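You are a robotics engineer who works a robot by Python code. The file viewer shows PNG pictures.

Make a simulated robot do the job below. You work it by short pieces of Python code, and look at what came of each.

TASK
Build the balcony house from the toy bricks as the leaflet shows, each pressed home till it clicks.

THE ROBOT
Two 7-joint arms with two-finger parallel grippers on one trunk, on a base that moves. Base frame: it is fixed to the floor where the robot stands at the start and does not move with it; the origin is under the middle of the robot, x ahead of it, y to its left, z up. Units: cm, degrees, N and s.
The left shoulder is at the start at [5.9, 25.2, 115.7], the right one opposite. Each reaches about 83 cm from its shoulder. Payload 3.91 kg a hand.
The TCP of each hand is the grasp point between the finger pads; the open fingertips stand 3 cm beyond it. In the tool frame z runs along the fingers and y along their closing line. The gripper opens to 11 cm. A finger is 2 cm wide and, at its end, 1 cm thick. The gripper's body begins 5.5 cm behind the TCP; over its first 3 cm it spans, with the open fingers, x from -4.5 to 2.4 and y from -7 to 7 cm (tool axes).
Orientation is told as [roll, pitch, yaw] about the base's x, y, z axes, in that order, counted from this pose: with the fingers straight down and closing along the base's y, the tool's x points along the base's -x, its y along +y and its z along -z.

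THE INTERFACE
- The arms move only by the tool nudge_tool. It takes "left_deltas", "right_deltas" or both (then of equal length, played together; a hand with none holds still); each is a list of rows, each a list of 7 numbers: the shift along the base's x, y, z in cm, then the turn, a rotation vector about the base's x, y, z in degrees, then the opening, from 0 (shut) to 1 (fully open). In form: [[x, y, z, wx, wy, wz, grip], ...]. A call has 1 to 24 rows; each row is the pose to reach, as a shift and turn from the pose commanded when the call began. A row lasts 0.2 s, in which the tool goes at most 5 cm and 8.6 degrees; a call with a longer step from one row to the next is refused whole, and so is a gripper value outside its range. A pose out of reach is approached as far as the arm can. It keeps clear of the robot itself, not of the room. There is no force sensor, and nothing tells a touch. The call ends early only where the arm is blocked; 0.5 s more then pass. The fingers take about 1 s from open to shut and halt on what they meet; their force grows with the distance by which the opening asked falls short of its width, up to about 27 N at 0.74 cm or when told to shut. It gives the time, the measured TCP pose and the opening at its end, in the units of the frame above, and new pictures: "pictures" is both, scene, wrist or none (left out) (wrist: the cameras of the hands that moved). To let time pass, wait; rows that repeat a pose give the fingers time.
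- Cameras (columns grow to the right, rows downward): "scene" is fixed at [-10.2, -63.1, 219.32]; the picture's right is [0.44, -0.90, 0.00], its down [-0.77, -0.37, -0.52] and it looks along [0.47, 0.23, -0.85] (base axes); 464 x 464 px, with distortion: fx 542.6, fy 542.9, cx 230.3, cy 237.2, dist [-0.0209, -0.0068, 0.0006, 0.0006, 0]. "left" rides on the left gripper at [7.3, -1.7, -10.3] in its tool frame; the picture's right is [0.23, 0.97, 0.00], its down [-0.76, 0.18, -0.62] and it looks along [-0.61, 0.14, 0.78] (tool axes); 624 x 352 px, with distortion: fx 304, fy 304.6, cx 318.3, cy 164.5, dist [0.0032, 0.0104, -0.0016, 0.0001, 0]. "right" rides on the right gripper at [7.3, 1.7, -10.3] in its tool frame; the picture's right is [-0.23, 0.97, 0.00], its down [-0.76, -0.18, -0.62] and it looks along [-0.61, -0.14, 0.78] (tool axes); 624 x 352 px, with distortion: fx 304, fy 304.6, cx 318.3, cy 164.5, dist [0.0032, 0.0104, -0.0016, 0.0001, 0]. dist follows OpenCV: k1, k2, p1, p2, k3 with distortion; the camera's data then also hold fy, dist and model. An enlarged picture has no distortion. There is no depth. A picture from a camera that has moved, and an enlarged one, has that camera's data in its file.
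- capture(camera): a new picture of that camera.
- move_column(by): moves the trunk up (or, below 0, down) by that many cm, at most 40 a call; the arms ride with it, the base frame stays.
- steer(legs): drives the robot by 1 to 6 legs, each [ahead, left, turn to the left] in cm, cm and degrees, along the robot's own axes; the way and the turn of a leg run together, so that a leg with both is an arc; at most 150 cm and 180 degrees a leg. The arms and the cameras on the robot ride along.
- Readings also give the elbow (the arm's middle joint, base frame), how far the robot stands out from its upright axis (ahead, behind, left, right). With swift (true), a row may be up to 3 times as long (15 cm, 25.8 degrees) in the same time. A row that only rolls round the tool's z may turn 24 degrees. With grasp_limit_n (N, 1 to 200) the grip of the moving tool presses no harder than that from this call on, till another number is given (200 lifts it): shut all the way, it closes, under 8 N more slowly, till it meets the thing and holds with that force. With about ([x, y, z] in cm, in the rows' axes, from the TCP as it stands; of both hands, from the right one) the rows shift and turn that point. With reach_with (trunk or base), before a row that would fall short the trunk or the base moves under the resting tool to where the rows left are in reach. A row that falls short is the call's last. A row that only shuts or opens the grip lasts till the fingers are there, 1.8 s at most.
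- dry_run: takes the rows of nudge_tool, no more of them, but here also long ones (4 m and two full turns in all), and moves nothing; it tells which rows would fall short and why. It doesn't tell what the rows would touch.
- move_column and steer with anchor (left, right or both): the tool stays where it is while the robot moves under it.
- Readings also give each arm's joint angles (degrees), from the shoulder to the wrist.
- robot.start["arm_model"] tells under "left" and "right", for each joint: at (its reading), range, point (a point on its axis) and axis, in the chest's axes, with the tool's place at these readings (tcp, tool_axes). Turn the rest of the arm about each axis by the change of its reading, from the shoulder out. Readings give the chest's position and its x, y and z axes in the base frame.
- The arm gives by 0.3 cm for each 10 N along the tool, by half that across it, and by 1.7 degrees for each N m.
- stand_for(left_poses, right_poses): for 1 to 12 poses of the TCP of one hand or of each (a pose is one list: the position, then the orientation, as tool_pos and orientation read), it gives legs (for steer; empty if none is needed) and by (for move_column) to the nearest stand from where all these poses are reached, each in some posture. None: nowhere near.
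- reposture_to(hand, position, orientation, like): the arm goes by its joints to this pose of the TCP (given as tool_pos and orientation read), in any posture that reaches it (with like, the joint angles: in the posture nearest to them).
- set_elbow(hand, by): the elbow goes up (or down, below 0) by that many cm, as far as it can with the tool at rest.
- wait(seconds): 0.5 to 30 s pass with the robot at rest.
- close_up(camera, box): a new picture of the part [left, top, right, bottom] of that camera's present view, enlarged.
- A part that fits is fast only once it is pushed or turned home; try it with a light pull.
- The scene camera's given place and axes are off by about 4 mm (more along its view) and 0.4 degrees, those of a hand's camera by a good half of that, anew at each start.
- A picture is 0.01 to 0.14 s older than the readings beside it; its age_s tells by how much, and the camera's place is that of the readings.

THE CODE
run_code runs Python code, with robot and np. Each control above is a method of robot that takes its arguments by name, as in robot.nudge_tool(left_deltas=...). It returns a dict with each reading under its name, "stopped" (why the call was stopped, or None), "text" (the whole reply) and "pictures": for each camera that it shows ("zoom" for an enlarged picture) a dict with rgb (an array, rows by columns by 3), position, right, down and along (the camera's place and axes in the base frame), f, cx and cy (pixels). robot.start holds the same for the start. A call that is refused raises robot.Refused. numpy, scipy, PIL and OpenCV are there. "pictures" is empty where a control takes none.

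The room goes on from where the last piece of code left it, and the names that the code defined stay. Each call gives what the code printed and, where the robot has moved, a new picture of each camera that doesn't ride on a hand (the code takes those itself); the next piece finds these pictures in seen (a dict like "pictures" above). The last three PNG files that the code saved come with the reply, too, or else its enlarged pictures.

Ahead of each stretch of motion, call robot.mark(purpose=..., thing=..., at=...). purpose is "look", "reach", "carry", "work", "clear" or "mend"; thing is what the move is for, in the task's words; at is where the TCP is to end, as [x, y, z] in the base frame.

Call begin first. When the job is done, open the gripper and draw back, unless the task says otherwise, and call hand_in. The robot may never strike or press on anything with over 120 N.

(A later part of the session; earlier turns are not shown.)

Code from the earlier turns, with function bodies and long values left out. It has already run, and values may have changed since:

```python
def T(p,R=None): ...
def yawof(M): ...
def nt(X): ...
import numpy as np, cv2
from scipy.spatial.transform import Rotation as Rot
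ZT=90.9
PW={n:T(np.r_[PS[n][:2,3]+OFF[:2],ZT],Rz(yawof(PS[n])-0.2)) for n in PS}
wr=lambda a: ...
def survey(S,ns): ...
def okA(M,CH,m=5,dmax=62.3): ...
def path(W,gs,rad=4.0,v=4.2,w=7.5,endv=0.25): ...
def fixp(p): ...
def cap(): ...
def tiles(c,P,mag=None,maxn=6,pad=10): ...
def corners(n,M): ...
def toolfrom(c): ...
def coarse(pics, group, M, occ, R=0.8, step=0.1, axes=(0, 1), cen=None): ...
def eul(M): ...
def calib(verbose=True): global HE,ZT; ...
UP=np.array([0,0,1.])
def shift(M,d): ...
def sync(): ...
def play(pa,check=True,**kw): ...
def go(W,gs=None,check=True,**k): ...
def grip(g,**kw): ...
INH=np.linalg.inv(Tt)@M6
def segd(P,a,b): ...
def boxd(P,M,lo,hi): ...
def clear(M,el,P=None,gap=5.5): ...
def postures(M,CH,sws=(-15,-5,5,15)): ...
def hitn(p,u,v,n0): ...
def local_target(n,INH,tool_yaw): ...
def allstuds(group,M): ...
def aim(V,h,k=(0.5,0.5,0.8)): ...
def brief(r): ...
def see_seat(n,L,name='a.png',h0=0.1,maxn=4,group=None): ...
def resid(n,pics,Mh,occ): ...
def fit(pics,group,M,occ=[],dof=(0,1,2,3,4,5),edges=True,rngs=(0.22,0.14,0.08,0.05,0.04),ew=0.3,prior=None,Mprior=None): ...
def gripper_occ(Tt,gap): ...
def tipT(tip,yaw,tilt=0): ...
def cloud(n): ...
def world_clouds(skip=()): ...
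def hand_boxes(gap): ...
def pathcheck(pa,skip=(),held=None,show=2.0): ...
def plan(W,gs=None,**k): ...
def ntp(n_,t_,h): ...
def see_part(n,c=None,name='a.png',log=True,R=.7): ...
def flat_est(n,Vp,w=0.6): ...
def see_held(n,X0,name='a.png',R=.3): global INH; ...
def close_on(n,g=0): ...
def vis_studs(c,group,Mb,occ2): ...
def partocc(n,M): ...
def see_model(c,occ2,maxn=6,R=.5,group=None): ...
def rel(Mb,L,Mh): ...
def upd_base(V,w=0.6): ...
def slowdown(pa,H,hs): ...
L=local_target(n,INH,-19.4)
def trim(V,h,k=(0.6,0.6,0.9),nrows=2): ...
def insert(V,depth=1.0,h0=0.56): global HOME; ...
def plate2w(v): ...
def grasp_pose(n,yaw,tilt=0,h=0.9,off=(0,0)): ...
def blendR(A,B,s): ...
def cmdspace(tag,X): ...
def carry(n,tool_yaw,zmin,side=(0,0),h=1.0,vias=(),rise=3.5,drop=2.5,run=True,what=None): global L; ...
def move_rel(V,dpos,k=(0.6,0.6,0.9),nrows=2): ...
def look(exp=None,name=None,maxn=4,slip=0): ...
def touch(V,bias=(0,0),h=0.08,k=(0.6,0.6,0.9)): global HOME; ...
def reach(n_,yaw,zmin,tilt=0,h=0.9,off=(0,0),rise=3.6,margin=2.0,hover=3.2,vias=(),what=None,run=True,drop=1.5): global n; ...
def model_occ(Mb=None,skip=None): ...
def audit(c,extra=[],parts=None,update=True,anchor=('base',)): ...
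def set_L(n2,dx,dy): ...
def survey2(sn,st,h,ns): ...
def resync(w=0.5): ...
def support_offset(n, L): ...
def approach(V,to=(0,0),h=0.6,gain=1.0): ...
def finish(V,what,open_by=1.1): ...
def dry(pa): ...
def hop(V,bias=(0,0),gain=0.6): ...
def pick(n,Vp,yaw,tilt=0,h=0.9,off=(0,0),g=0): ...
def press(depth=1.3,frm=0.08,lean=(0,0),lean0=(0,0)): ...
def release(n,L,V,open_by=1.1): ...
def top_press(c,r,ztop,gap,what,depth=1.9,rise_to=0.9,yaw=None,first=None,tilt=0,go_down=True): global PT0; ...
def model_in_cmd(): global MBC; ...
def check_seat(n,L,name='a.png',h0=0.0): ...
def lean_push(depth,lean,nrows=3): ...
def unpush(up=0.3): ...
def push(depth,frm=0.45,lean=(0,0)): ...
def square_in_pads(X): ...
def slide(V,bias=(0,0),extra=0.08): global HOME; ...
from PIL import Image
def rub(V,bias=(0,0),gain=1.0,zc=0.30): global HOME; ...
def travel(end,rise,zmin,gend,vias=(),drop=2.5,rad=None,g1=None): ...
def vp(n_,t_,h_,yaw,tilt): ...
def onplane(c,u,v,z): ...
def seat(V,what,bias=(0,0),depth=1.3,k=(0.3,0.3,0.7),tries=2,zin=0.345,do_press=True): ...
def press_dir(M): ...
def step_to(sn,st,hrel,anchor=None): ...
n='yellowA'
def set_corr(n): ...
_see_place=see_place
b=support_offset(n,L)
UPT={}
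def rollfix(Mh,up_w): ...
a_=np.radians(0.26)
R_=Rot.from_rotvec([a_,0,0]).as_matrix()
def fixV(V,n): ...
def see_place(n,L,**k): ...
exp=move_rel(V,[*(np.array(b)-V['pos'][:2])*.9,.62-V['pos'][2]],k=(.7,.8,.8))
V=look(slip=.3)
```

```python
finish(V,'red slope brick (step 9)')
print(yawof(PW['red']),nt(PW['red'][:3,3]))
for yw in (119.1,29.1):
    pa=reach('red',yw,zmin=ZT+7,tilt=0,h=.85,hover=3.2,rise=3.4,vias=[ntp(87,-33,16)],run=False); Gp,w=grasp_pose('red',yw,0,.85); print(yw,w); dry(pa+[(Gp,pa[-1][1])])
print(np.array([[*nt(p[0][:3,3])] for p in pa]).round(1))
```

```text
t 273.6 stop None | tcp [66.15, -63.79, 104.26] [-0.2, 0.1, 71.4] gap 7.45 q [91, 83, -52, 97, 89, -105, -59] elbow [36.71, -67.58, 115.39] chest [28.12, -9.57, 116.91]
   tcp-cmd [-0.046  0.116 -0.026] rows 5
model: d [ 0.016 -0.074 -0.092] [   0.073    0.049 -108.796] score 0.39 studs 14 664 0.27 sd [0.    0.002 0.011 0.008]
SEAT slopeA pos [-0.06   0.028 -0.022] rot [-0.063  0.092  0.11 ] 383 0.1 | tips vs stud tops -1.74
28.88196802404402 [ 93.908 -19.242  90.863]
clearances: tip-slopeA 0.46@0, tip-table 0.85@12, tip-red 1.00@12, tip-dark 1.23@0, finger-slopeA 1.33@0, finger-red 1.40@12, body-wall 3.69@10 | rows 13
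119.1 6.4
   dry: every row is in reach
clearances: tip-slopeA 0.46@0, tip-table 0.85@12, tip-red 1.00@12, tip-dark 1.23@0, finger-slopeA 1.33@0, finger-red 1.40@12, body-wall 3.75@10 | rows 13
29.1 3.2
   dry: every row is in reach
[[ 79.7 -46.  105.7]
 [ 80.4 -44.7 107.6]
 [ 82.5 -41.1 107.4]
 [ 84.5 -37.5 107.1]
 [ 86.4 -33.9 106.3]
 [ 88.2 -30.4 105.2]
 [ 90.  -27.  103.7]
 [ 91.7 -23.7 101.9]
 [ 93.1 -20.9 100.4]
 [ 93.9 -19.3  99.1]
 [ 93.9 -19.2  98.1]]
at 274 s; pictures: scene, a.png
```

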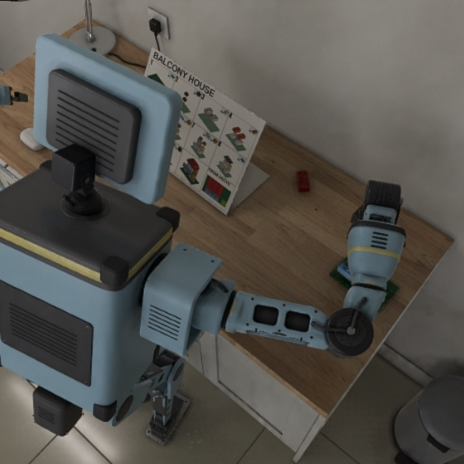

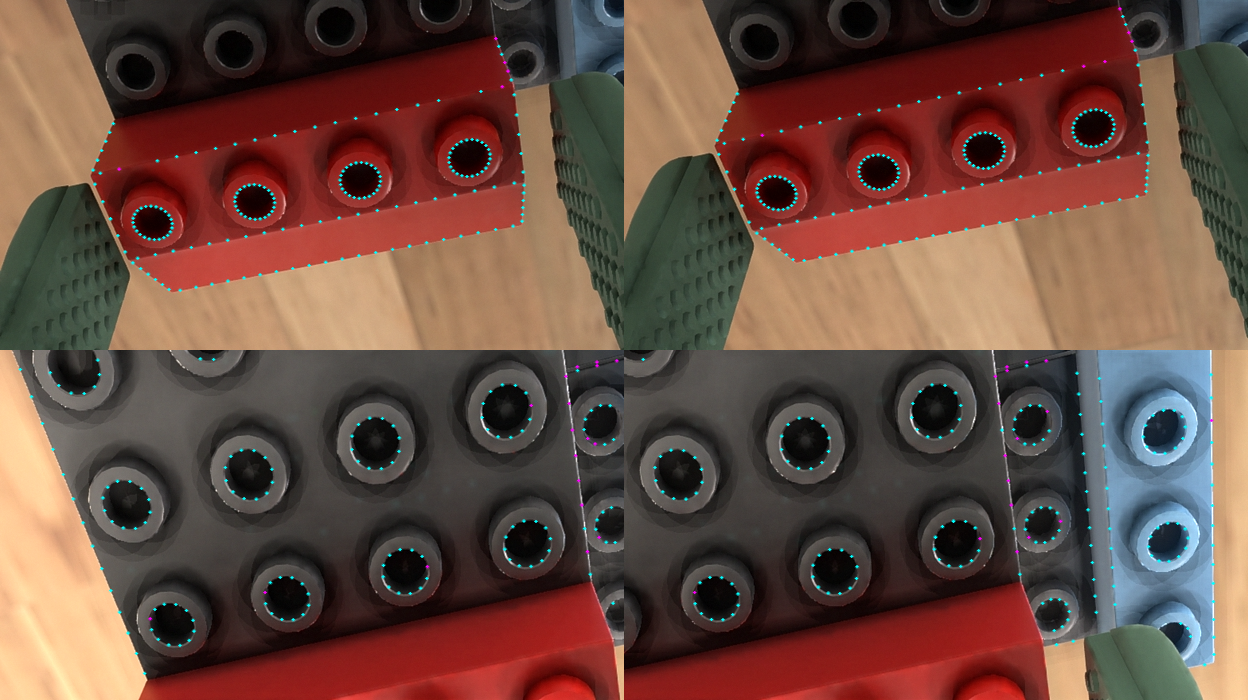

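```python
print(hand_boxes(8.4).keys())
Vp=reach('red',119.1,zmin=ZT+7,tilt=0,h=.85,hover=3.2,rise=3.4,vias=[ntp(87,-33,16)],what='red 2x4 brick (step 9)')
```

```text
dict_keys(['tip', 'finger', 'body', 'cam'])
clearances: tip-slopeA 0.46@0, tip-table 0.85@12, tip-red 1.00@12, tip-dark 1.23@0, finger-slopeA 1.33@0, finger-red 1.40@12, body-wall 3.69@10 | rows 13
t 276.3 stop None | tcp [86.31, -41.39, 98.24] [-0.1, -0.1, 118.6] gap 8.45 q [106, 37, -71, 67, 78, -99, -91] elbow [57.84, -52.56, 112.88] chest [28.08, -9.51, 116.92]
   tcp-cmd [-0.153 -0.001  0.177] rows 11
red score 0.39 d [-0.046 -0.093  0.104] rp [0.077 0.158] dyaw 0.02 570 0.28 | in tool [ 0.102 -0.047  7.384]
at 276 s; pictures: scene, a.png
```

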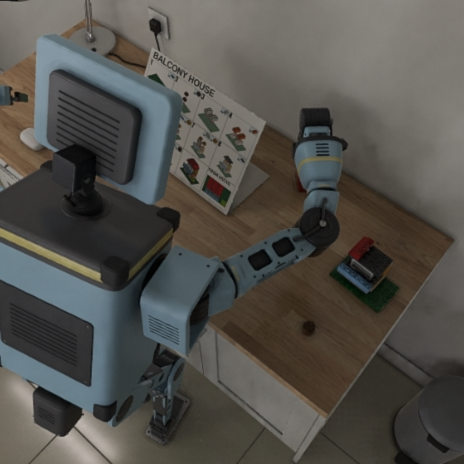

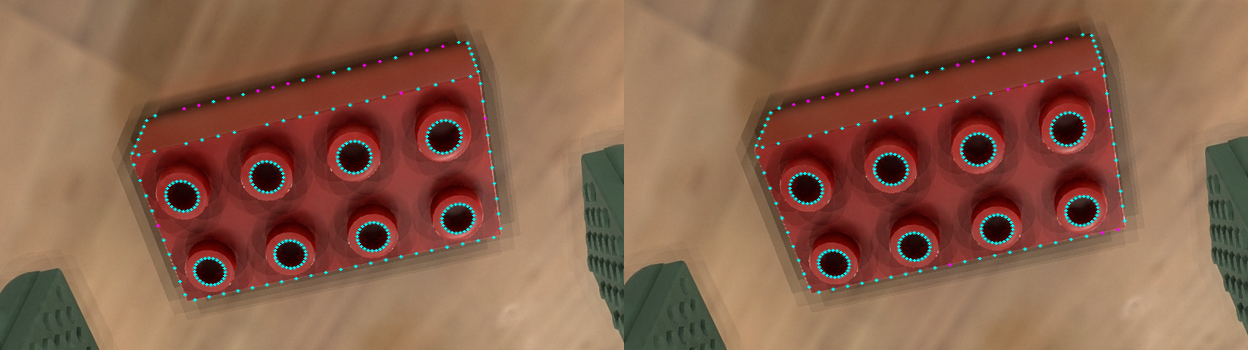

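```python
pick('red',Vp,119.1,tilt=0,h=.85)
pa=carry('red',71.3,zmin=ZT+11.95+5.7,side=(0.7,0),h=1.1,run=False,drop=2.5,rise=3.5); dry(pa)
print(np.array([[*nt(p[0][:3,3])] for p in pa]).round(1))
```

```text
clearances: tip-table 0.72@4, tip-red 0.99@2, body-wall 3.69@0 | rows 5
t 277.5 stop None | tcp [86.3, -41.44, 94.71] [-0.1, -0.1, 118.6] gap 8.45 q [103, 37, -72, 66, 77, -96, -92] elbow [58.0, -52.69, 110.99] chest [28.07, -9.52, 116.92]
   tcp-cmd [-0.139  0.005 -0.025] rows 5
red score 0.39 d [ 0.037 -0.021 -0.024] rp [-0.033  0.178] dyaw 0.06 547 0.3 | in tool [-0.002 -0.094  3.912]
   expected in tool [0. 0. 4.]
t 278.6 stop None | tcp [86.31, -41.44, 94.71] [-0.2, -0.1, 119.0] gap 6.24 q [103, 37, -72, 66, 77, -96, -92] elbow [58.0, -52.69, 110.99] chest [28.08, -9.51, 116.92]
   tcp-cmd [-0.129  0.005 -0.025] rows 1
held red score 0.39 in tool [0.002 0.001 3.915] rp world [0.089 0.301] vs before [0.004 0.001 0.002] [-0.126 -0.237  0.08 ] 522 0.29
clearances: held-table 0.66@0, held-dark 0.67@13, held-slopeA 0.76@13, tip-slopeA 1.29@13, held-window 1.31@13, held-yellowA 1.31@13, tip-dark 1.44@13, tip-table 1.46@0, body-wall 3.70@0 | rows 14
   dry: every row is in reach
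[[ 93.9 -19.3  96.2]
 [ 93.9 -19.3  99.1]
 [ 93.9 -19.3 103.3]
 [ 93.8 -19.6 107.4]
 [ 92.2 -23.  108.5]
 [ 90.4 -26.8 108.5]
 [ 88.6 -30.5 108.5]
 [ 86.8 -34.3 108.5]
 [ 85.  -38.1 108.5]
 [ 83.2 -41.9 108.5]
 [ 81.4 -45.7 108.5]
 [ 79.9 -48.9 108.4]
 [ 79.4 -50.  106.6]
 [ 79.4 -50.  105.5]]
at 279 s; pictures: scene, a.png
```

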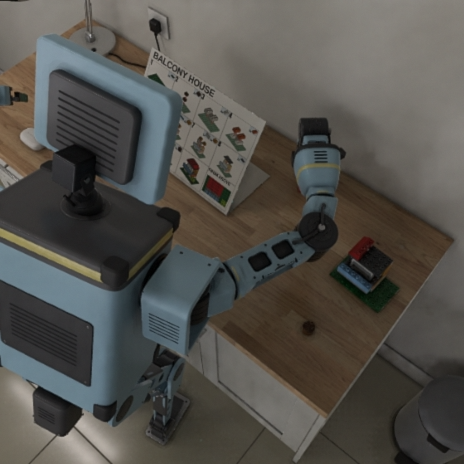

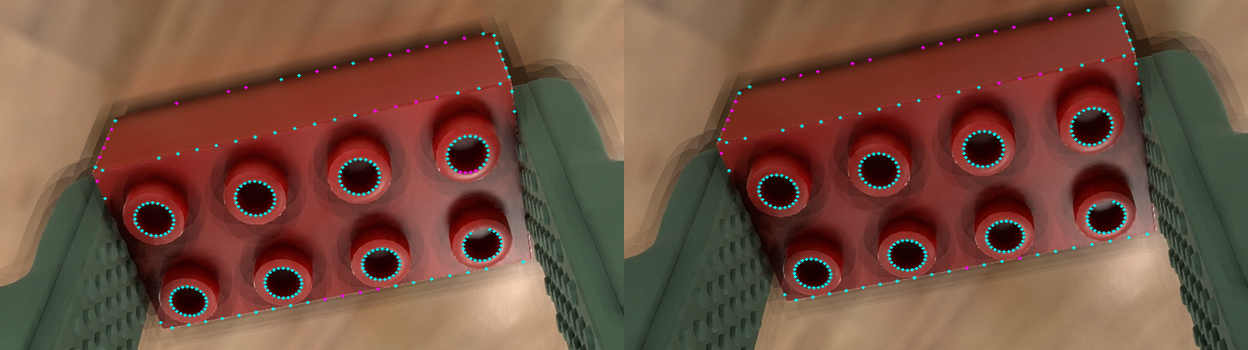

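```python
V=carry('red',71.3,zmin=ZT+11.95+5.7,side=(0.7,0),h=1.1,drop=2.5,rise=3.5,what='red 2x4 brick (step 9)')
b=support_offset(n,L); print('b',b)
```

```text
clearances: held-table 0.66@0, held-dark 0.67@13, held-slopeA 0.76@13, tip-slopeA 1.29@13, held-window 1.31@13, held-yellowA 1.31@13, tip-dark 1.44@13, tip-table 1.46@0, body-wall 3.70@0 | rows 14
t 281.9 stop None | tcp [64.72, -67.69, 105.48] [-0.3, 0.4, 71.2] gap 6.24 q [110, 86, -71, 93, 90, -104, -65] elbow [34.91, -67.81, 116.77] chest [28.14, -9.59, 117.02]
   tcp-cmd [-0.229 -0.002 -0.047] rows 14
model: d [-0.04  -0.036  0.045] [   0.108    0.001 -108.756] score 0.4 studs 18 1093 0.21 sd [0.    0.001 0.01  0.007]
held: in tool [-0.016 -0.013  3.93 ] moved [-0.018 -0.014  0.016] [ 0.247 -0.175  0.07 ] 544 0.15
HELD vs HOME: pos [ 0.778 -0.222  1.132] rot [-0.031 -0.118  0.047]
   cmd-space red model [ 63.489 -67.992  90.854] -108.90
b [-0.034  0.025]
at 282 s; pictures: scene, a.png
```

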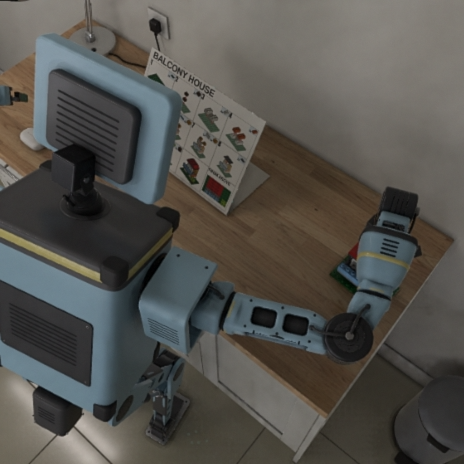

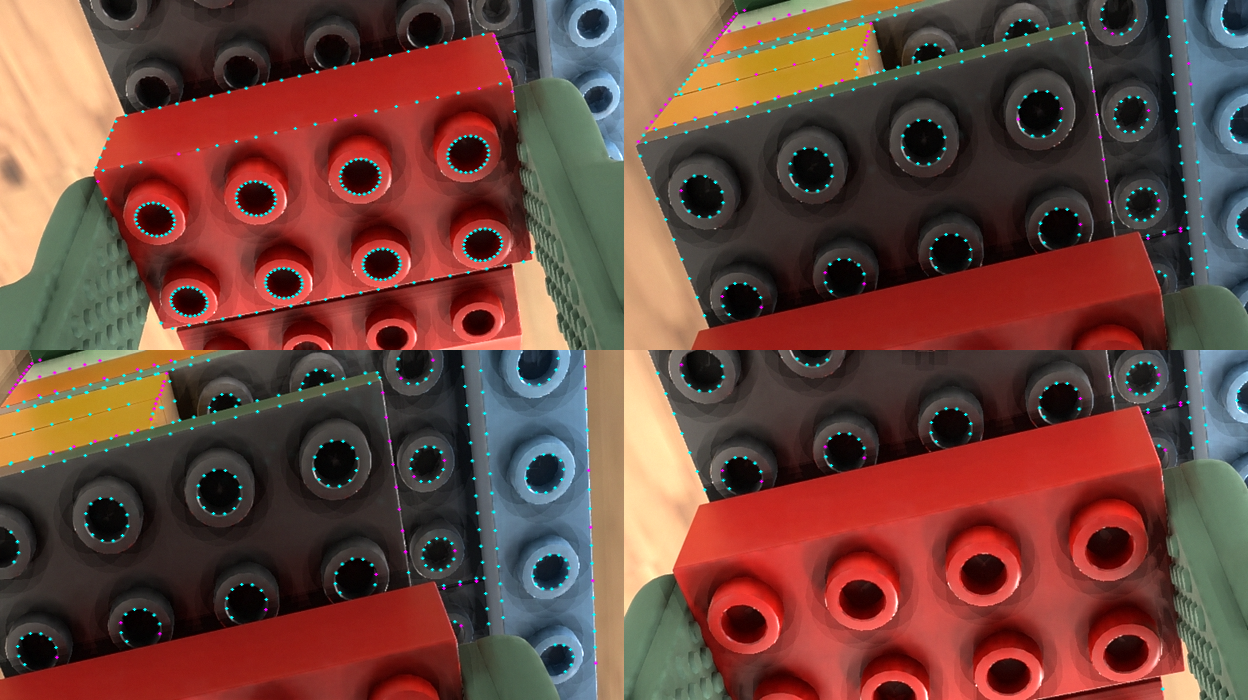

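```python
V=approach(V,b+[0.18,-0.03],h=.72,gain=1.0)
```

```text
t 282.7 stop None | tcp [65.2, -67.16, 105.21] [-0.6, 0.0, 71.1] gap 6.24 q [110, 86, -71, 93, 90, -103, -64] elbow [35.02, -67.73, 116.56] chest [28.15, -9.6, 117.02]
   tcp-cmd [-0.158  0.004  0.095] rows 2
model: d [-0.063  0.086 -0.073] [   0.033   -0.03  -108.77 ] score 0.39 studs 18 800 0.19 sd [0.    0.001 0.011 0.006]
held: in tool [-0.015 -0.014  3.932] moved [ 0.001 -0.     0.001] [ 0.012  0.007 -0.007] 543 0.16
HELD vs HOME: pos [0.108 0.137 0.756] rot [ 0.359  0.207 -0.012]
   cmd-space red model [ 63.263 -68.01   90.83 ] -108.87
   >>> move error [-0.038  0.142  0.036]
at 283 s; pictures: scene, a.png
```

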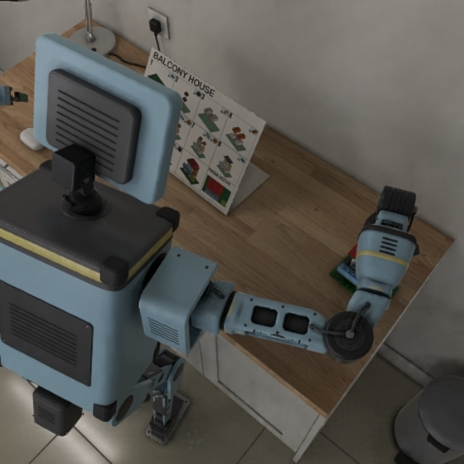

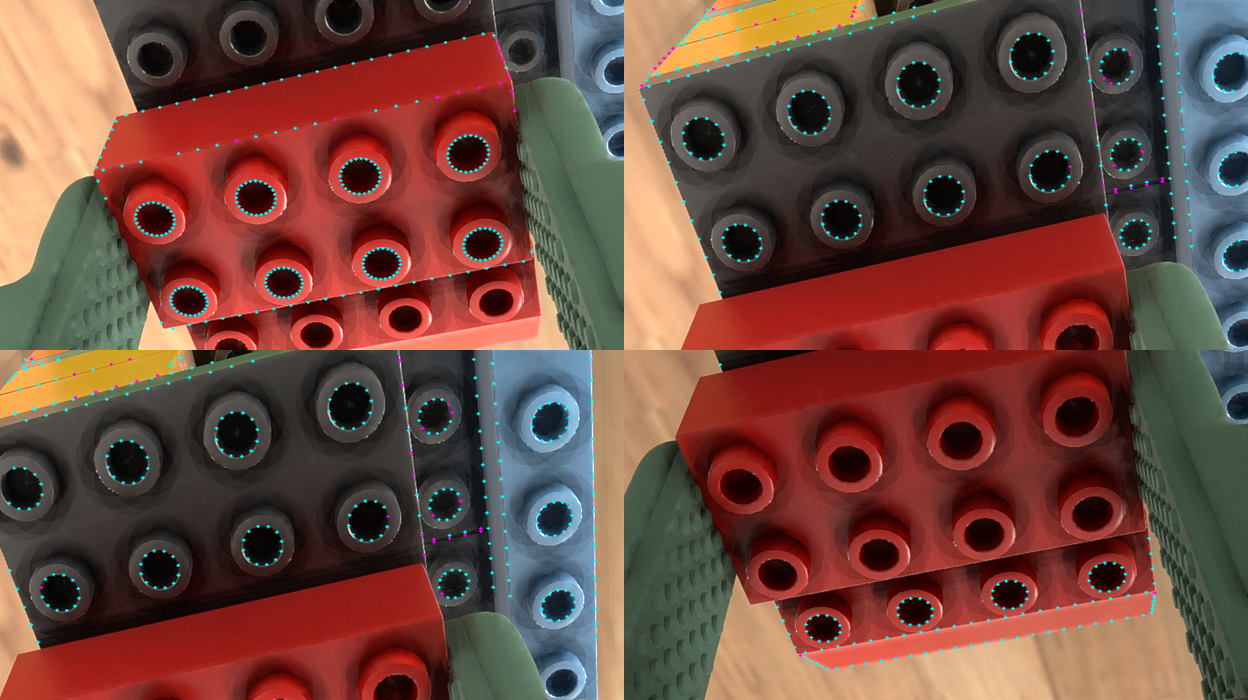

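```python
b2=b+[0.01,0.01]
V=seat(V,'red 2x4 brick (step 9)',bias=b2,do_press=False,tries=1)
```

```text
t 283.5 stop None | tcp [65.18, -66.86, 104.72] [-0.6, 0.0, 71.1] gap 6.24 q [109, 86, -72, 94, 90, -103, -64] elbow [34.89, -68.09, 116.65] chest [28.11, -9.57, 117.03]
   tcp-cmd [-0.132  0.145  0.281] rows 3
model: d [-0.025  0.013 -0.035] [   0.033    0.016 -108.865] score 0.39 studs 18 827 0.19 sd [0.    0.001 0.011 0.006]
held: in tool [-0.015 -0.014  3.931] moved [ 0.001  0.    -0.   ] [0.004 0.005 0.002] 501 0.18
HELD vs HOME: pos [-0.072  0.026  0.331] rot [0.349 0.179 0.047]
   cmd-space red model [ 63.237 -68.059  90.583] -108.93
   >>> move error [-0.048 -0.009  0.251]
at 284 s; pictures: scene, a.png
```

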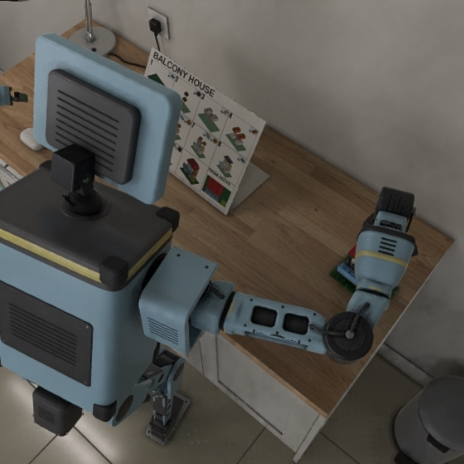

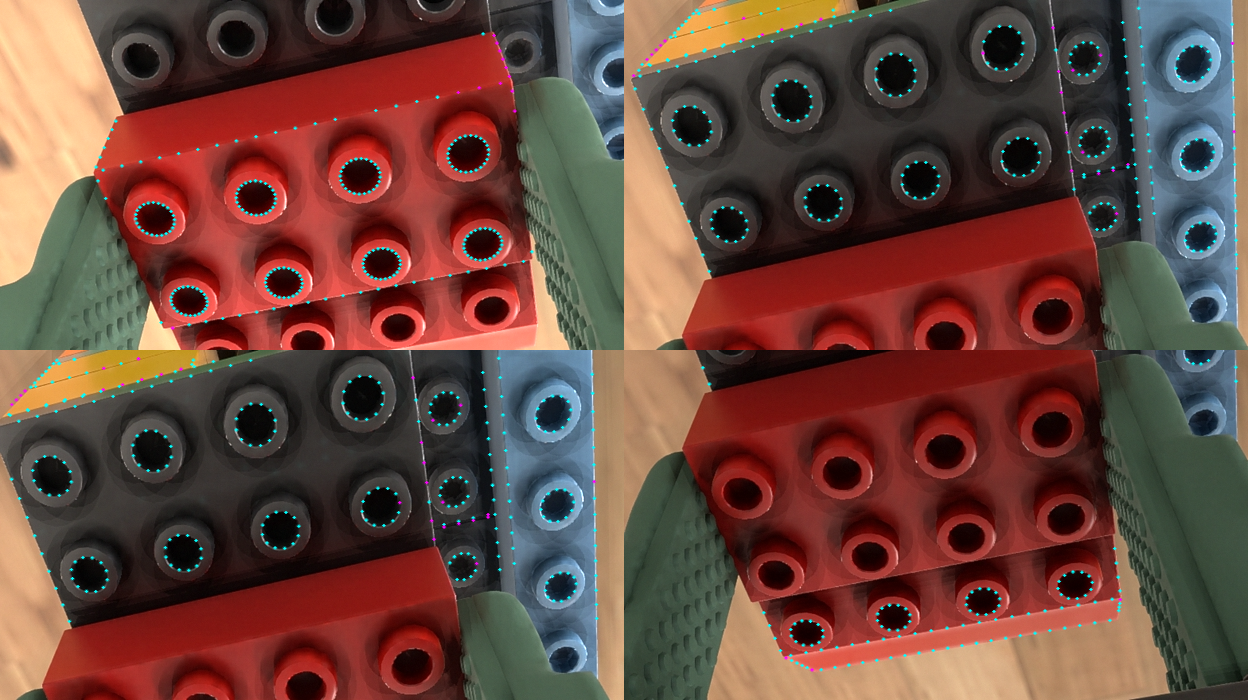

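```python
press(1.3,frm=.08,lean=(-.7,0)); V=look(slip=.3)
```

```text
t 284.6 stop None | tcp [65.2, -66.88, 104.45] [-0.1, 0.2, 71.1] gap 6.24 q [108, 86, -72, 93, 90, -102, -64] elbow [35.4, -67.6, 116.74] chest [28.06, -9.39, 117.11]
   tcp-cmd [-0.16   0.142  1.391] rows 4
model: d [-0.041  0.015  0.03 ] [  -0.024   -0.121 -108.799] score 0.39 studs 18 825 0.2 sd [0.    0.001 0.011 0.006]
held: in tool [-0.012 -0.011  3.925] moved [ 0.003  0.002 -0.006] [ 0.011  0.008 -0.005] 458 0.2
HELD vs HOME: pos [-0.069  0.026 -0.002] rot [-0.096  0.113  0.052]
   cmd-space red model [ 63.203 -68.037  89.547] -108.93
at 285 s; pictures: scene, a.png
```

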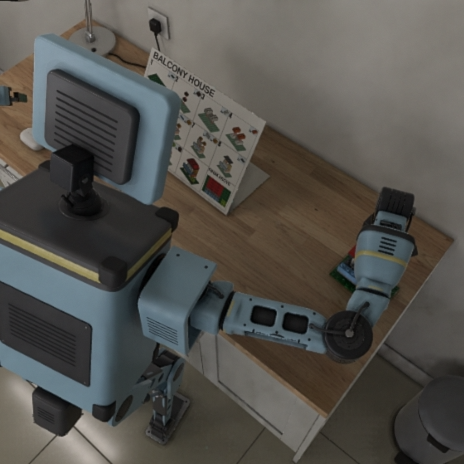

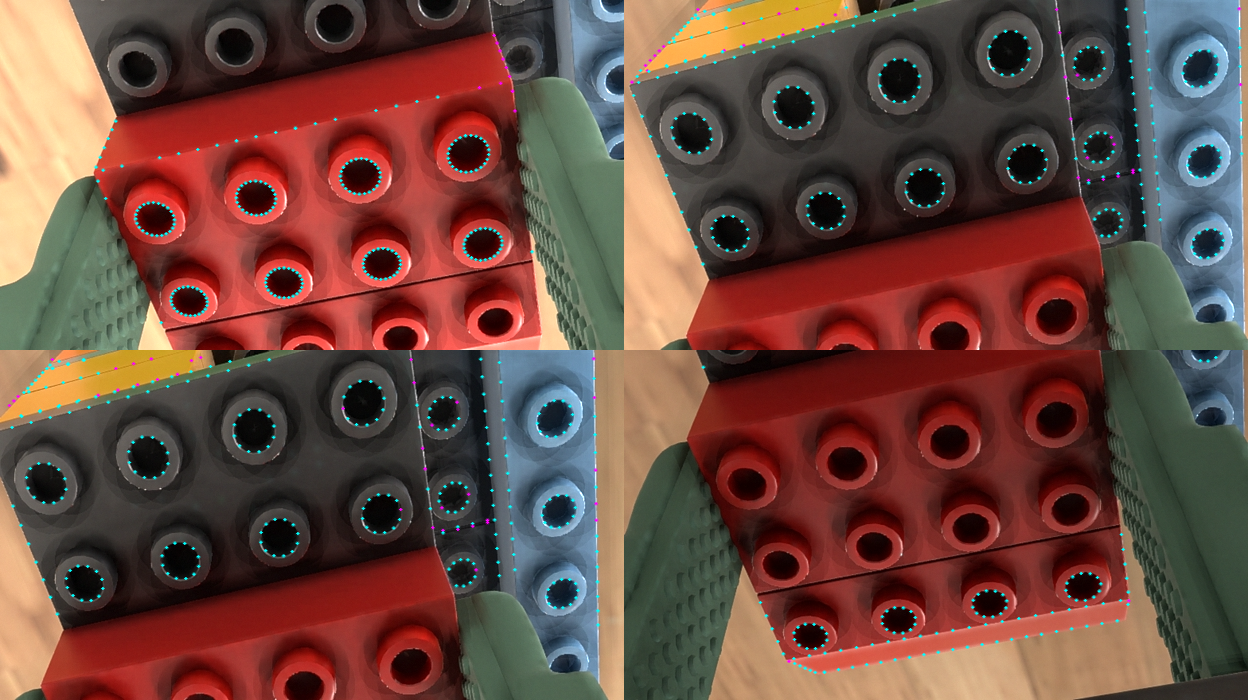

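```python
finish(V,'red 2x4 brick (step 9)')
print(yawof(PW['slopeB']),nt(PW['slopeB'][:3,3]))
pa=reach('slopeB',22.8,zmin=ZT+7,tilt=0,h=.8,hover=3.2,rise=3.4,vias=[ntp(71,-30,16.5),ntp(62,-10,12)],run=False); Gp,w=grasp_pose('slopeB',22.8,0,.8); print(w); dry(pa+[(Gp,pa[-1][1])])
print(np.array([[*nt(p[0][:3,3])] for p in pa]).round(1))
X_=np.linalg.inv(Gp)@PW['slopeB']; print(local_target('slopeB',X_,71.3))
```

```text
t 285.8 stop None | tcp [65.48, -66.9, 104.4] [-0.2, 0.2, 71.1] gap 7.44 q [108, 86, -71, 93, 90, -103, -64] elbow [35.4, -67.6, 116.74] chest [28.05, -9.47, 117.13]
   tcp-cmd [0.165 0.106 0.106] rows 5
model: d [0.346 0.065 0.103] [   0.144    0.003 -108.766] score 0.38 studs 18 837 0.17 sd [0.    0.001 0.01  0.005]
SEAT red pos [-0.063  0.029  0.003] rot [-0.027  0.084  0.016] 486 0.2 | tips vs stud tops -1.54
-67.45318641025094 [51.414  7.657 90.863]
clearances: tip-red 0.45@0, tip-table 0.80@19, tip-slopeA 0.86@0, tip-slopeB 1.00@19, tip-dark 1.24@0, finger-red 1.33@0, finger-slopeB 1.37@19 | rows 20
6.4
   dry: every row is in reach
[[ 79.6 -49.2 105.8]
 [ 78.9 -47.6 107.7]
 [ 77.1 -43.7 107.6]
 [ 75.3 -39.7 107.5]
 [ 73.6 -35.7 107.4]
 [ 71.8 -31.8 107.1]
 [ 70.  -27.8 106.6]
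 [ 68.3 -23.9 105.9]
 [ 66.5 -20.  105.1]
 [ 64.7 -16.2 104.3]
 [ 62.9 -12.3 103.4]
 [ 60.9  -8.5 102.6]
 [ 58.8  -4.8 101.9]
 [ 56.7  -1.1 101.2]
 [ 54.5   2.6 100.5]
 [ 52.6   5.7  99.9]
 [ 51.5   7.6  99.1]
 [ 51.4   7.7  98. ]]
[[ 0.  -1.   0.   1.6]
 [ 1.   0.   0.   1.6]
 [ 0.   0.   1.   9.6]
 [ 0.   0.   0.   1. ]]
at 286 s; pictures: scene, a.png
```

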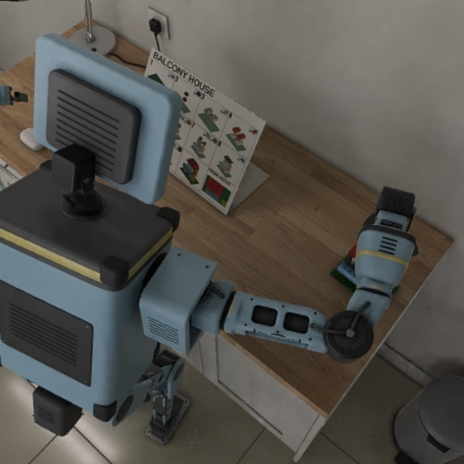

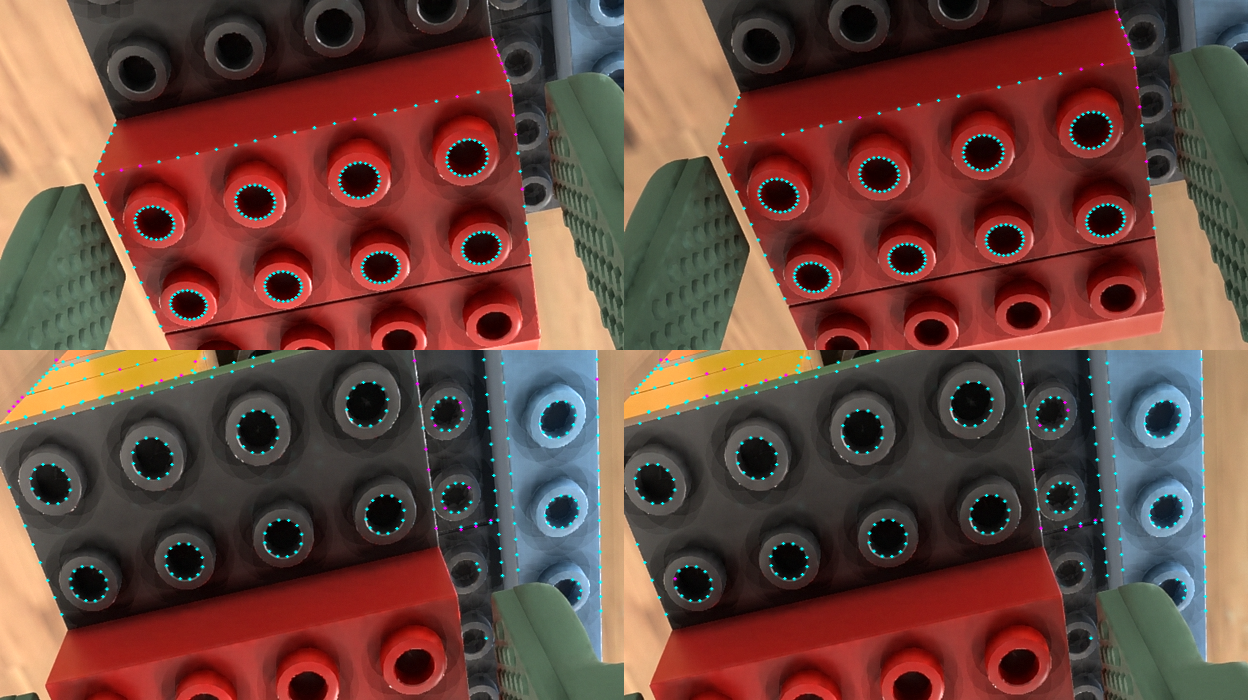

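```python
Vp=reach('slopeB',22.8,zmin=ZT+7,tilt=0,h=.8,hover=3.2,rise=3.6,vias=[ntp(71,-30,16.5),ntp(62,-10,12)],what='red slope brick (step 9)')
c=Vp['c']; Image.fromarray(c['rgb']).resize((1248,704)).save('b.png')
```

```text
clearances: tip-red 0.45@0, tip-table 0.80@19, tip-slopeA 0.86@0, tip-slopeB 1.00@19, tip-dark 1.24@0, finger-red 1.33@0, finger-slopeB 1.37@19 | rows 20
t 289.9 stop None | tcp [51.85, -5.07, 98.07] [-0.1, -0.2, 22.7] gap 8.36 q [111, 3, -86, 121, 89, -95, 95] elbow [63.16, -33.59, 114.32] chest [28.05, -9.48, 117.16]
   tcp-cmd [ 0.11  -0.062  0.057] rows 18
slopeB score 0.38 d [-0.088 -0.128 -0.013] rp [-0.138 -0.262] dyaw -0.11 405 0.13 | in tool [ 0.064 -0.07   7.191]
at 290 s; pictures: scene, a.png, b.png
```

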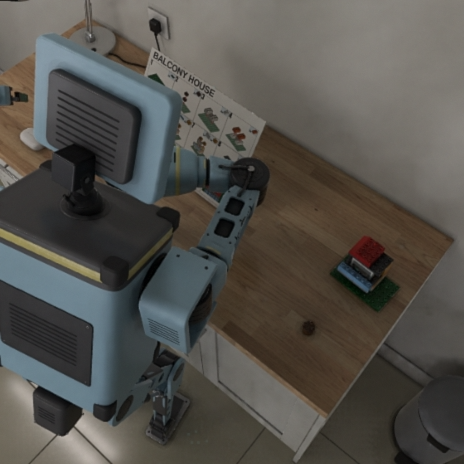

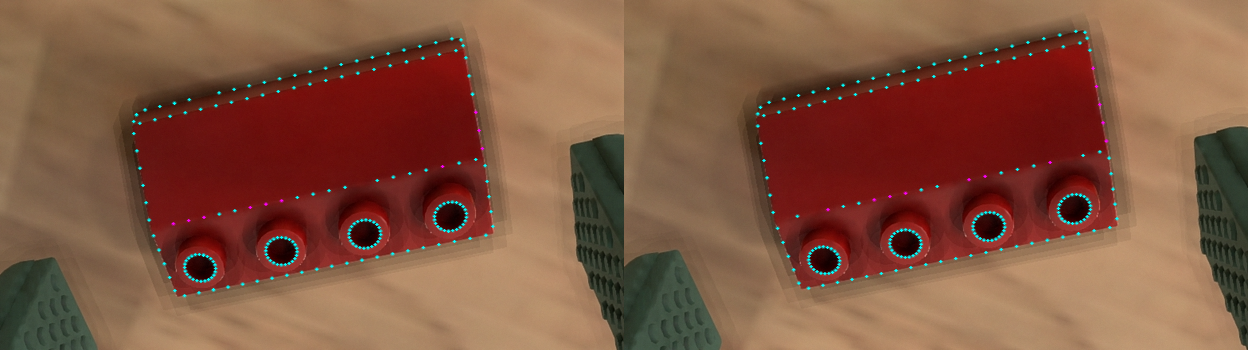

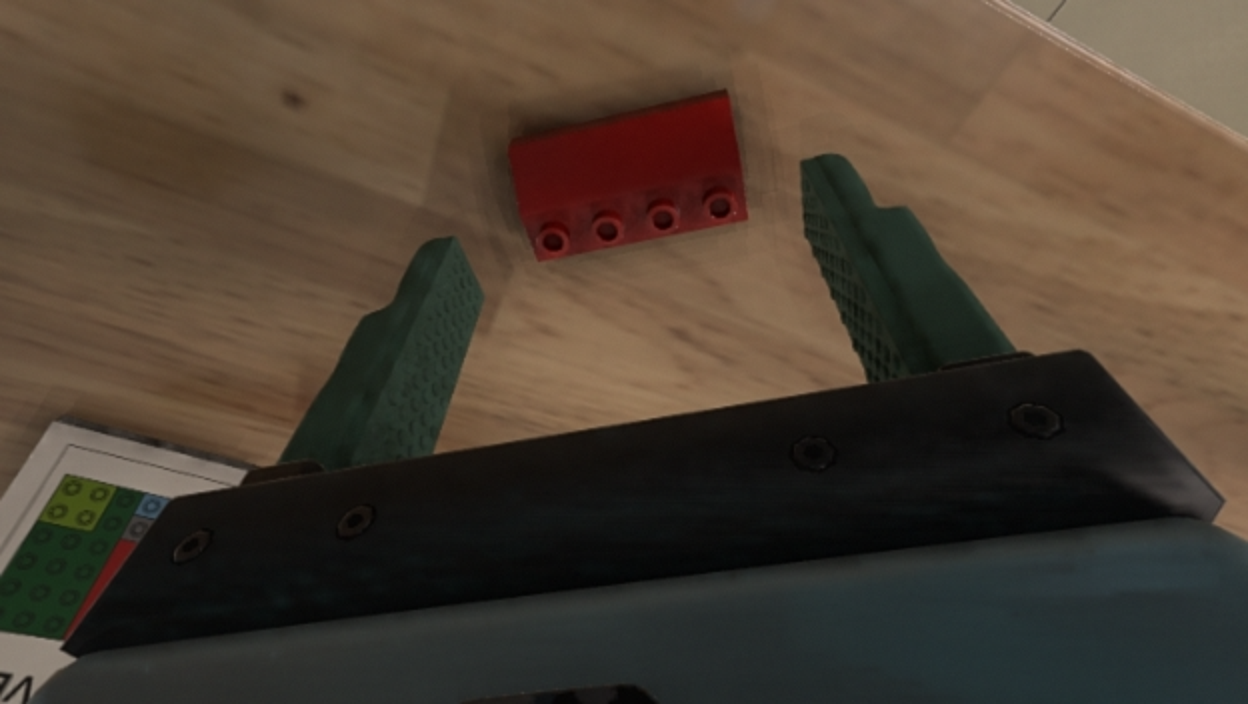

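```python
pick('slopeB',Vp,22.8,tilt=0,h=.8)
UPT['slopeB']=toolfrom(cap())[:3,:3].T@UP
VIA=[ntp(62,-10,13),ntp(71,-32,17.7)]
pa=carry('slopeB',71.3,zmin=ZT+7,vias=VIA,side=(0.7,0),h=1.1,run=False,drop=2.9,rise=3.5); dry(pa)
print(np.array([[*nt(p[0][:3,3])] for p in pa]).round(1))
```

```text
clearances: tip-table 0.77@3, tip-slopeB 0.99@2 | rows 4
t 291.0 stop None | tcp [51.71, -5.16, 94.73] [-0.1, -0.2, 22.3] gap 8.36 q [108, 3, -90, 121, 84, -93, 95] elbow [63.13, -33.72, 112.53] chest [28.05, -9.48, 117.16]
   tcp-cmd [ 0.023 -0.081 -0.054] rows 4
slopeB score 0.38 d [ 0.082 -0.079  0.044] rp [-0.107  0.025] dyaw -0.01 404 0.21 | in tool [-0.145  0.057  3.89 ]
   expected in tool [ 0.   -0.    3.95]
t 292.1 stop None | tcp [51.69, -5.14, 94.75] [-0.1, -0.2, 22.3] gap 6.26 q [108, 3, -90, 121, 84, -93, 95] elbow [63.07, -33.53, 112.41] chest [28.05, -9.47, 117.16]
   tcp-cmd [ 0.003 -0.061 -0.034] rows 1
held slopeB score 0.38 in tool [-0.171 -0.012  3.898] rp world [0.083 0.1  ] vs before [-0.026 -0.012  0.008] [-0.079 -0.173 -0.052] 372 0.16
clearances: held-dark 0.67@18, held-red 0.76@18, held-table 0.78@0, held-window 1.31@18, held-yellowA 1.31@18, tip-dark 1.44@18, tip-red 1.47@18 | rows 19
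   dry: every row is in reach
[[ 51.4   7.6  96.3]
 [ 52.1   6.3  98.7]
 [ 54.3   2.7  99.8]
 [ 56.5  -0.9 101. ]
 [ 58.7  -4.6 102.1]
 [ 60.7  -8.3 103.2]
 [ 62.6 -12.1 104.2]
 [ 64.4 -16.  105.1]
 [ 66.1 -20.  106. ]
 [ 67.7 -24.  106.8]
 [ 69.4 -28.  107.6]
 [ 71.  -32.1 108.1]
 [ 72.6 -36.1 108.4]
 [ 74.2 -40.2 108.5]
 [ 75.8 -44.3 108.5]
 [ 77.4 -48.4 108.5]
 [ 78.8 -51.9 108.4]
 [ 79.3 -53.2 106.6]
 [ 79.3 -53.2 105.5]]
at 292 s; pictures: scene, a.png
```

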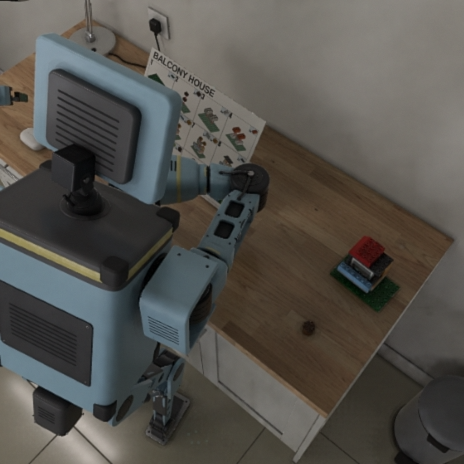

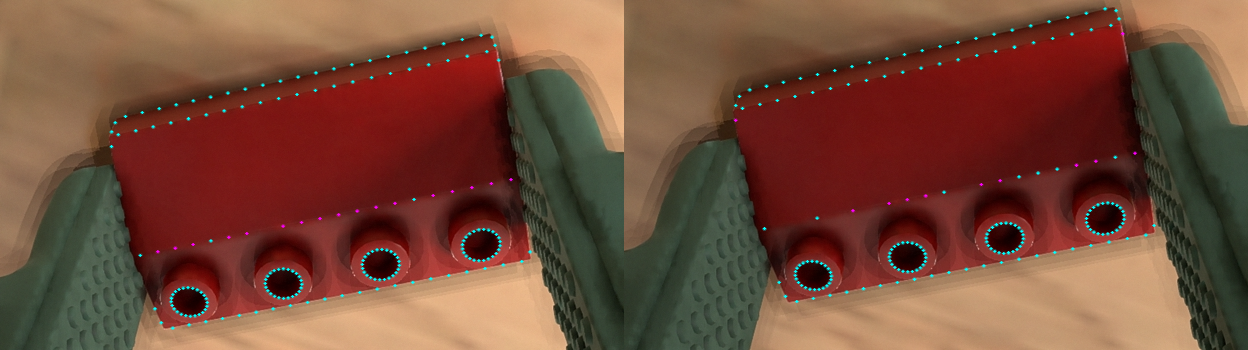

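```python
V=carry('slopeB',71.3,zmin=ZT+7,vias=VIA,side=(0.7,0),h=1.1,drop=2.9,rise=3.5,what='red slope brick (step 9)')
b=support_offset(n,L); print('b',b)
```

```text
clearances: held-dark 0.67@18, held-red 0.76@18, held-table 0.78@0, held-window 1.31@18, held-yellowA 1.31@18, tip-dark 1.44@18, tip-red 1.47@18 | rows 19
t 296.4 stop None | tcp [63.69, -70.81, 105.59] [-0.2, 0.0, 70.9] gap 6.26 q [102, 88, -62, 88, 89, -105, -71] elbow [33.88, -67.95, 116.82] chest [28.02, -9.5, 117.09]
   tcp-cmd [-0.38  -0.031  0.052] rows 19
model: d [ 0.045 -0.047  0.009] [   0.116    0.063 -108.898] score 0.39 studs 23 755 0.2 sd [0.001 0.002 0.007 0.008]
held: in tool [-0.19  -0.02   3.917] moved [-0.019 -0.009  0.019] [0.143 0.152 0.143] 366 0.24
HELD vs HOME: pos [ 0.717 -0.321  1.273] rot [ 0.109 -0.253 -0.133]
   roll held as at the pick (0.07): pos [ 0.715 -0.321  1.272] rot [ 0.109 -0.183 -0.133]
   cmd-space slopeB model [ 63.704 -67.992  90.751] -108.78
b [-0.034  0.025]
at 296 s; pictures: scene, a.png
```

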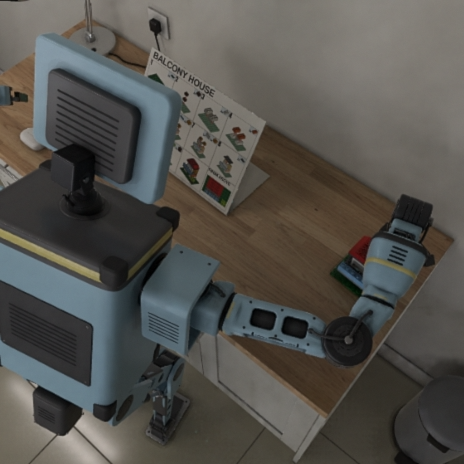

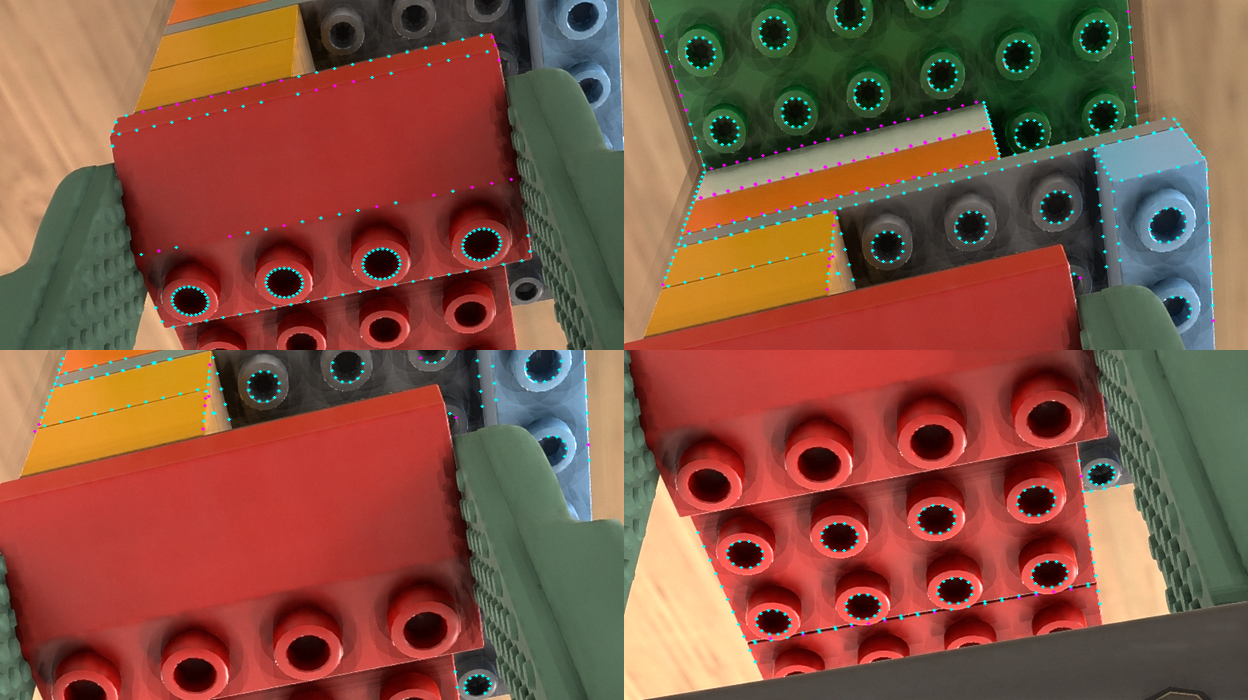

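```python
V=approach(V,b+[0.18,-0.06],h=.72,gain=1.0)
```

```text
t 297.2 stop None | tcp [64.34, -70.25, 105.28] [-0.3, 0.0, 70.9] gap 6.26 q [101, 87, -63, 88, 89, -104, -70] elbow [34.62, -67.87, 116.68] chest [28.02, -9.51, 117.09]
   tcp-cmd [-0.189  0.089  0.293] rows 2
model: d [ 0.029 -0.098 -0.044] [   0.21     0.012 -108.893] score 0.39 studs 22 862 0.19 sd [0.001 0.002 0.008 0.01 ]
held: in tool [-0.198 -0.018  3.915] moved [-0.008  0.002 -0.002] [-0.104 -0.273 -0.097] 365 0.15
HELD vs HOME: pos [0.043 0.156 0.81 ] rot [ 0.048  0.032 -0.041]
   roll held as at the pick (-0.20): pos [0.052 0.156 0.812] rot [ 0.048 -0.171 -0.041]
   cmd-space slopeB model [ 63.476 -68.005  90.67 ] -108.67
   >>> move error [-0.094  0.191  0.092]
at 297 s; pictures: scene, a.png
```

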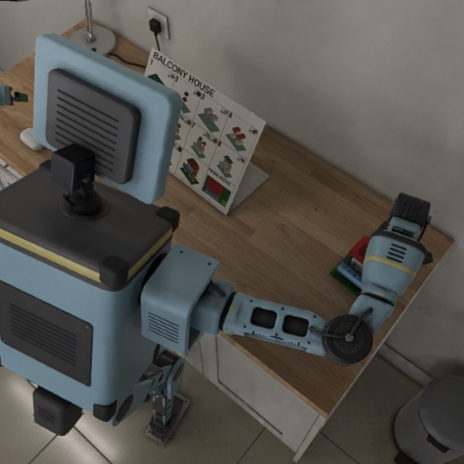

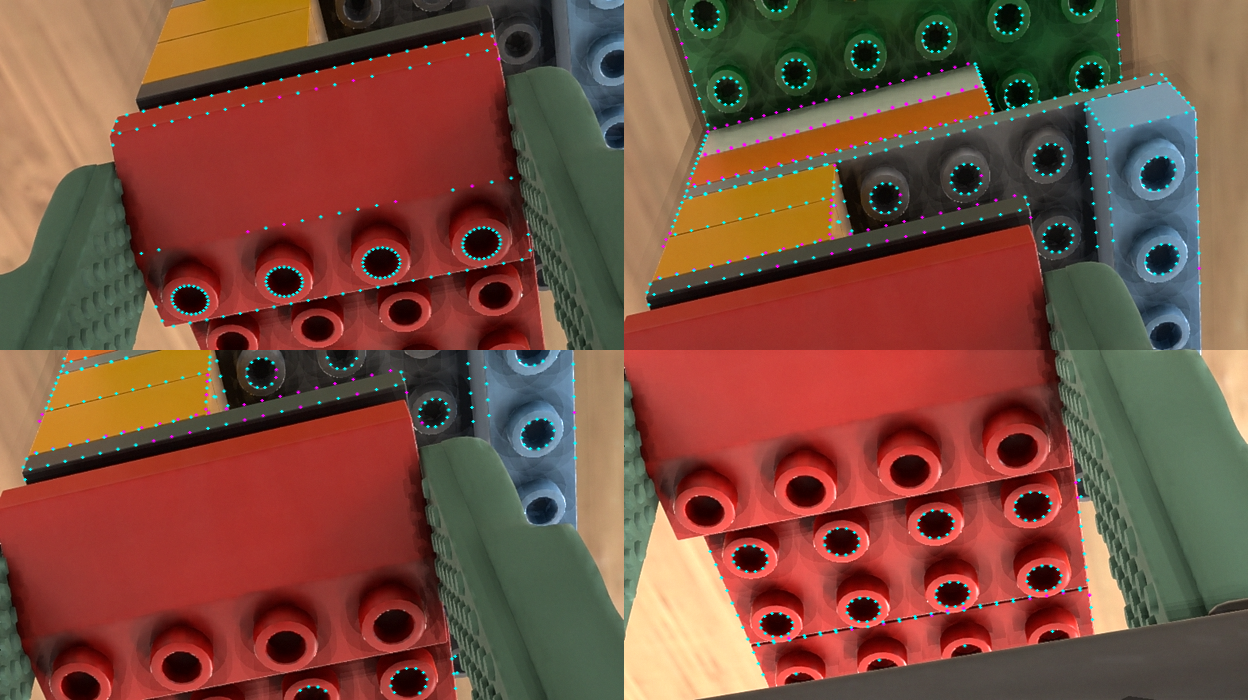

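```python
b2=b+[0.01,0.01]
V=seat(V,'red slope brick (step 9)',bias=b2,do_press=False,tries=1)
```

```text
t 298.1 stop None | tcp [64.42, -70.09, 104.53] [-0.3, -0.1, 70.9] gap 6.26 q [100, 87, -63, 89, 89, -103, -70] elbow [34.57, -67.62, 116.55] chest [28.03, -9.43, 117.18]
   tcp-cmd [-0.022  0.143  0.276] rows 3
model: d [-0.031 -0.043 -0.191] [   0.177    0.081 -108.817] score 0.35 studs 23 827 0.2 sd [0.001 0.002 0.008 0.01 ]
held: in tool [-0.196 -0.016  3.911] moved [ 0.002  0.002 -0.004] [-0.014 -0.014  0.009] 361 0.14
HELD vs HOME: pos [-0.078  0.033  0.306] rot [ 0.1    0.126 -0.02 ]
   roll held as at the pick (-0.22): pos [-0.069  0.033  0.309] rot [ 0.1   -0.092 -0.02 ]
   cmd-space slopeB model [ 63.449 -68.052  90.445] -108.67
   >>> move error [-0.045 -0.002  0.229]
at 298 s; pictures: scene, a.png
```

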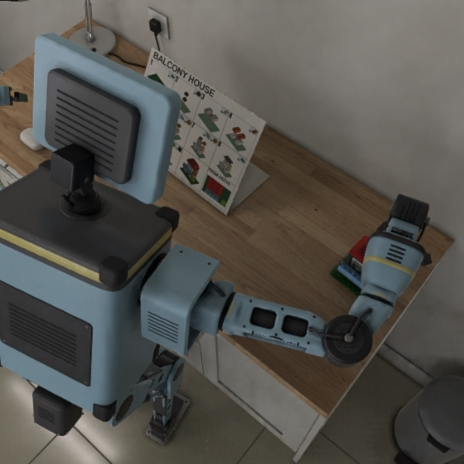

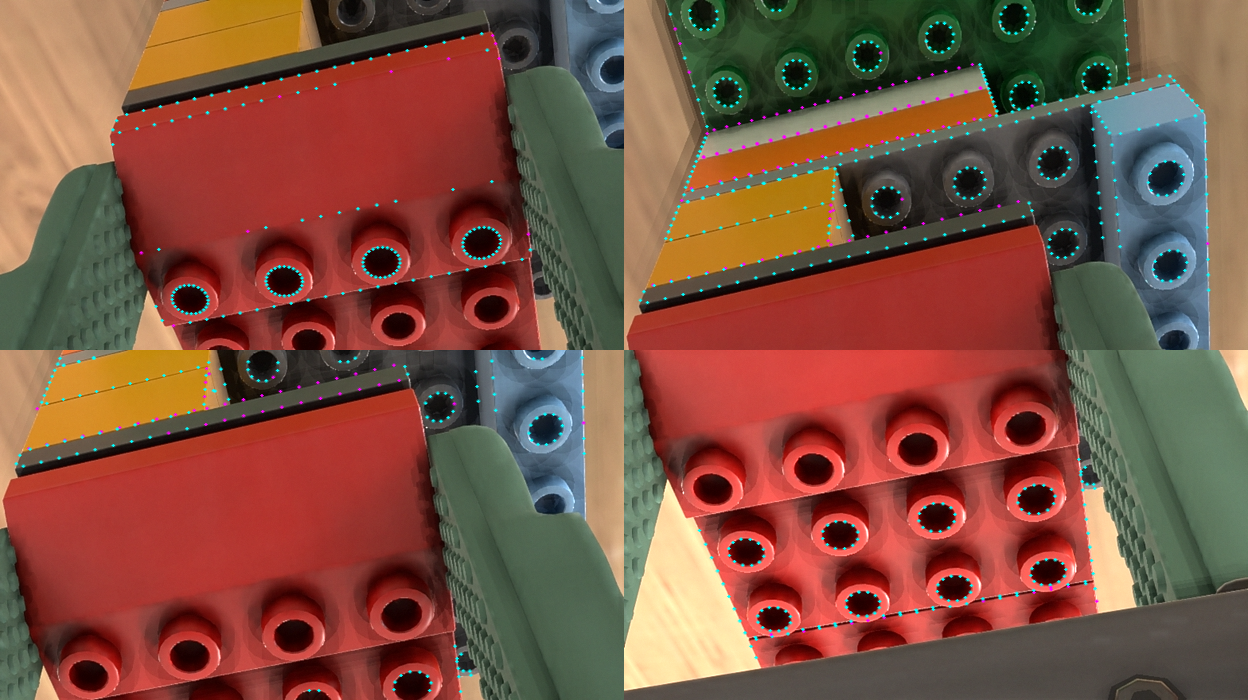

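```python
press(1.3,frm=.08,lean=(-.5,0)); V=look(slip=.3)
```

```text
t 299.2 stop None | tcp [64.43, -70.17, 104.3] [-0.1, -0.2, 70.9] gap 6.24 q [100, 87, -63, 88, 89, -102, -70] elbow [34.46, -67.73, 116.62] chest [27.94, -9.33, 117.15]
   tcp-cmd [-0.044  0.073  1.426] rows 4
model: d [0.029 0.058 0.047] [   0.245    0.082 -108.844] score 0.38 studs 23 792 0.21 sd [0.001 0.002 0.009 0.01 ]
held: in tool [-0.2   -0.015  3.897] moved [-0.004  0.001 -0.015] [-0.116 -0.208 -0.107] 282 0.2
HELD vs HOME: pos [-0.083  0.029 -0.02 ] rot [-0.17   0.366  0.057]
   roll held as at the pick (-0.43): pos [-0.066  0.029 -0.014] rot [-0.17  -0.061  0.058]
   cmd-space slopeB model [ 63.395 -68.042  89.415] -108.64
at 299 s; pictures: scene, a.png
```

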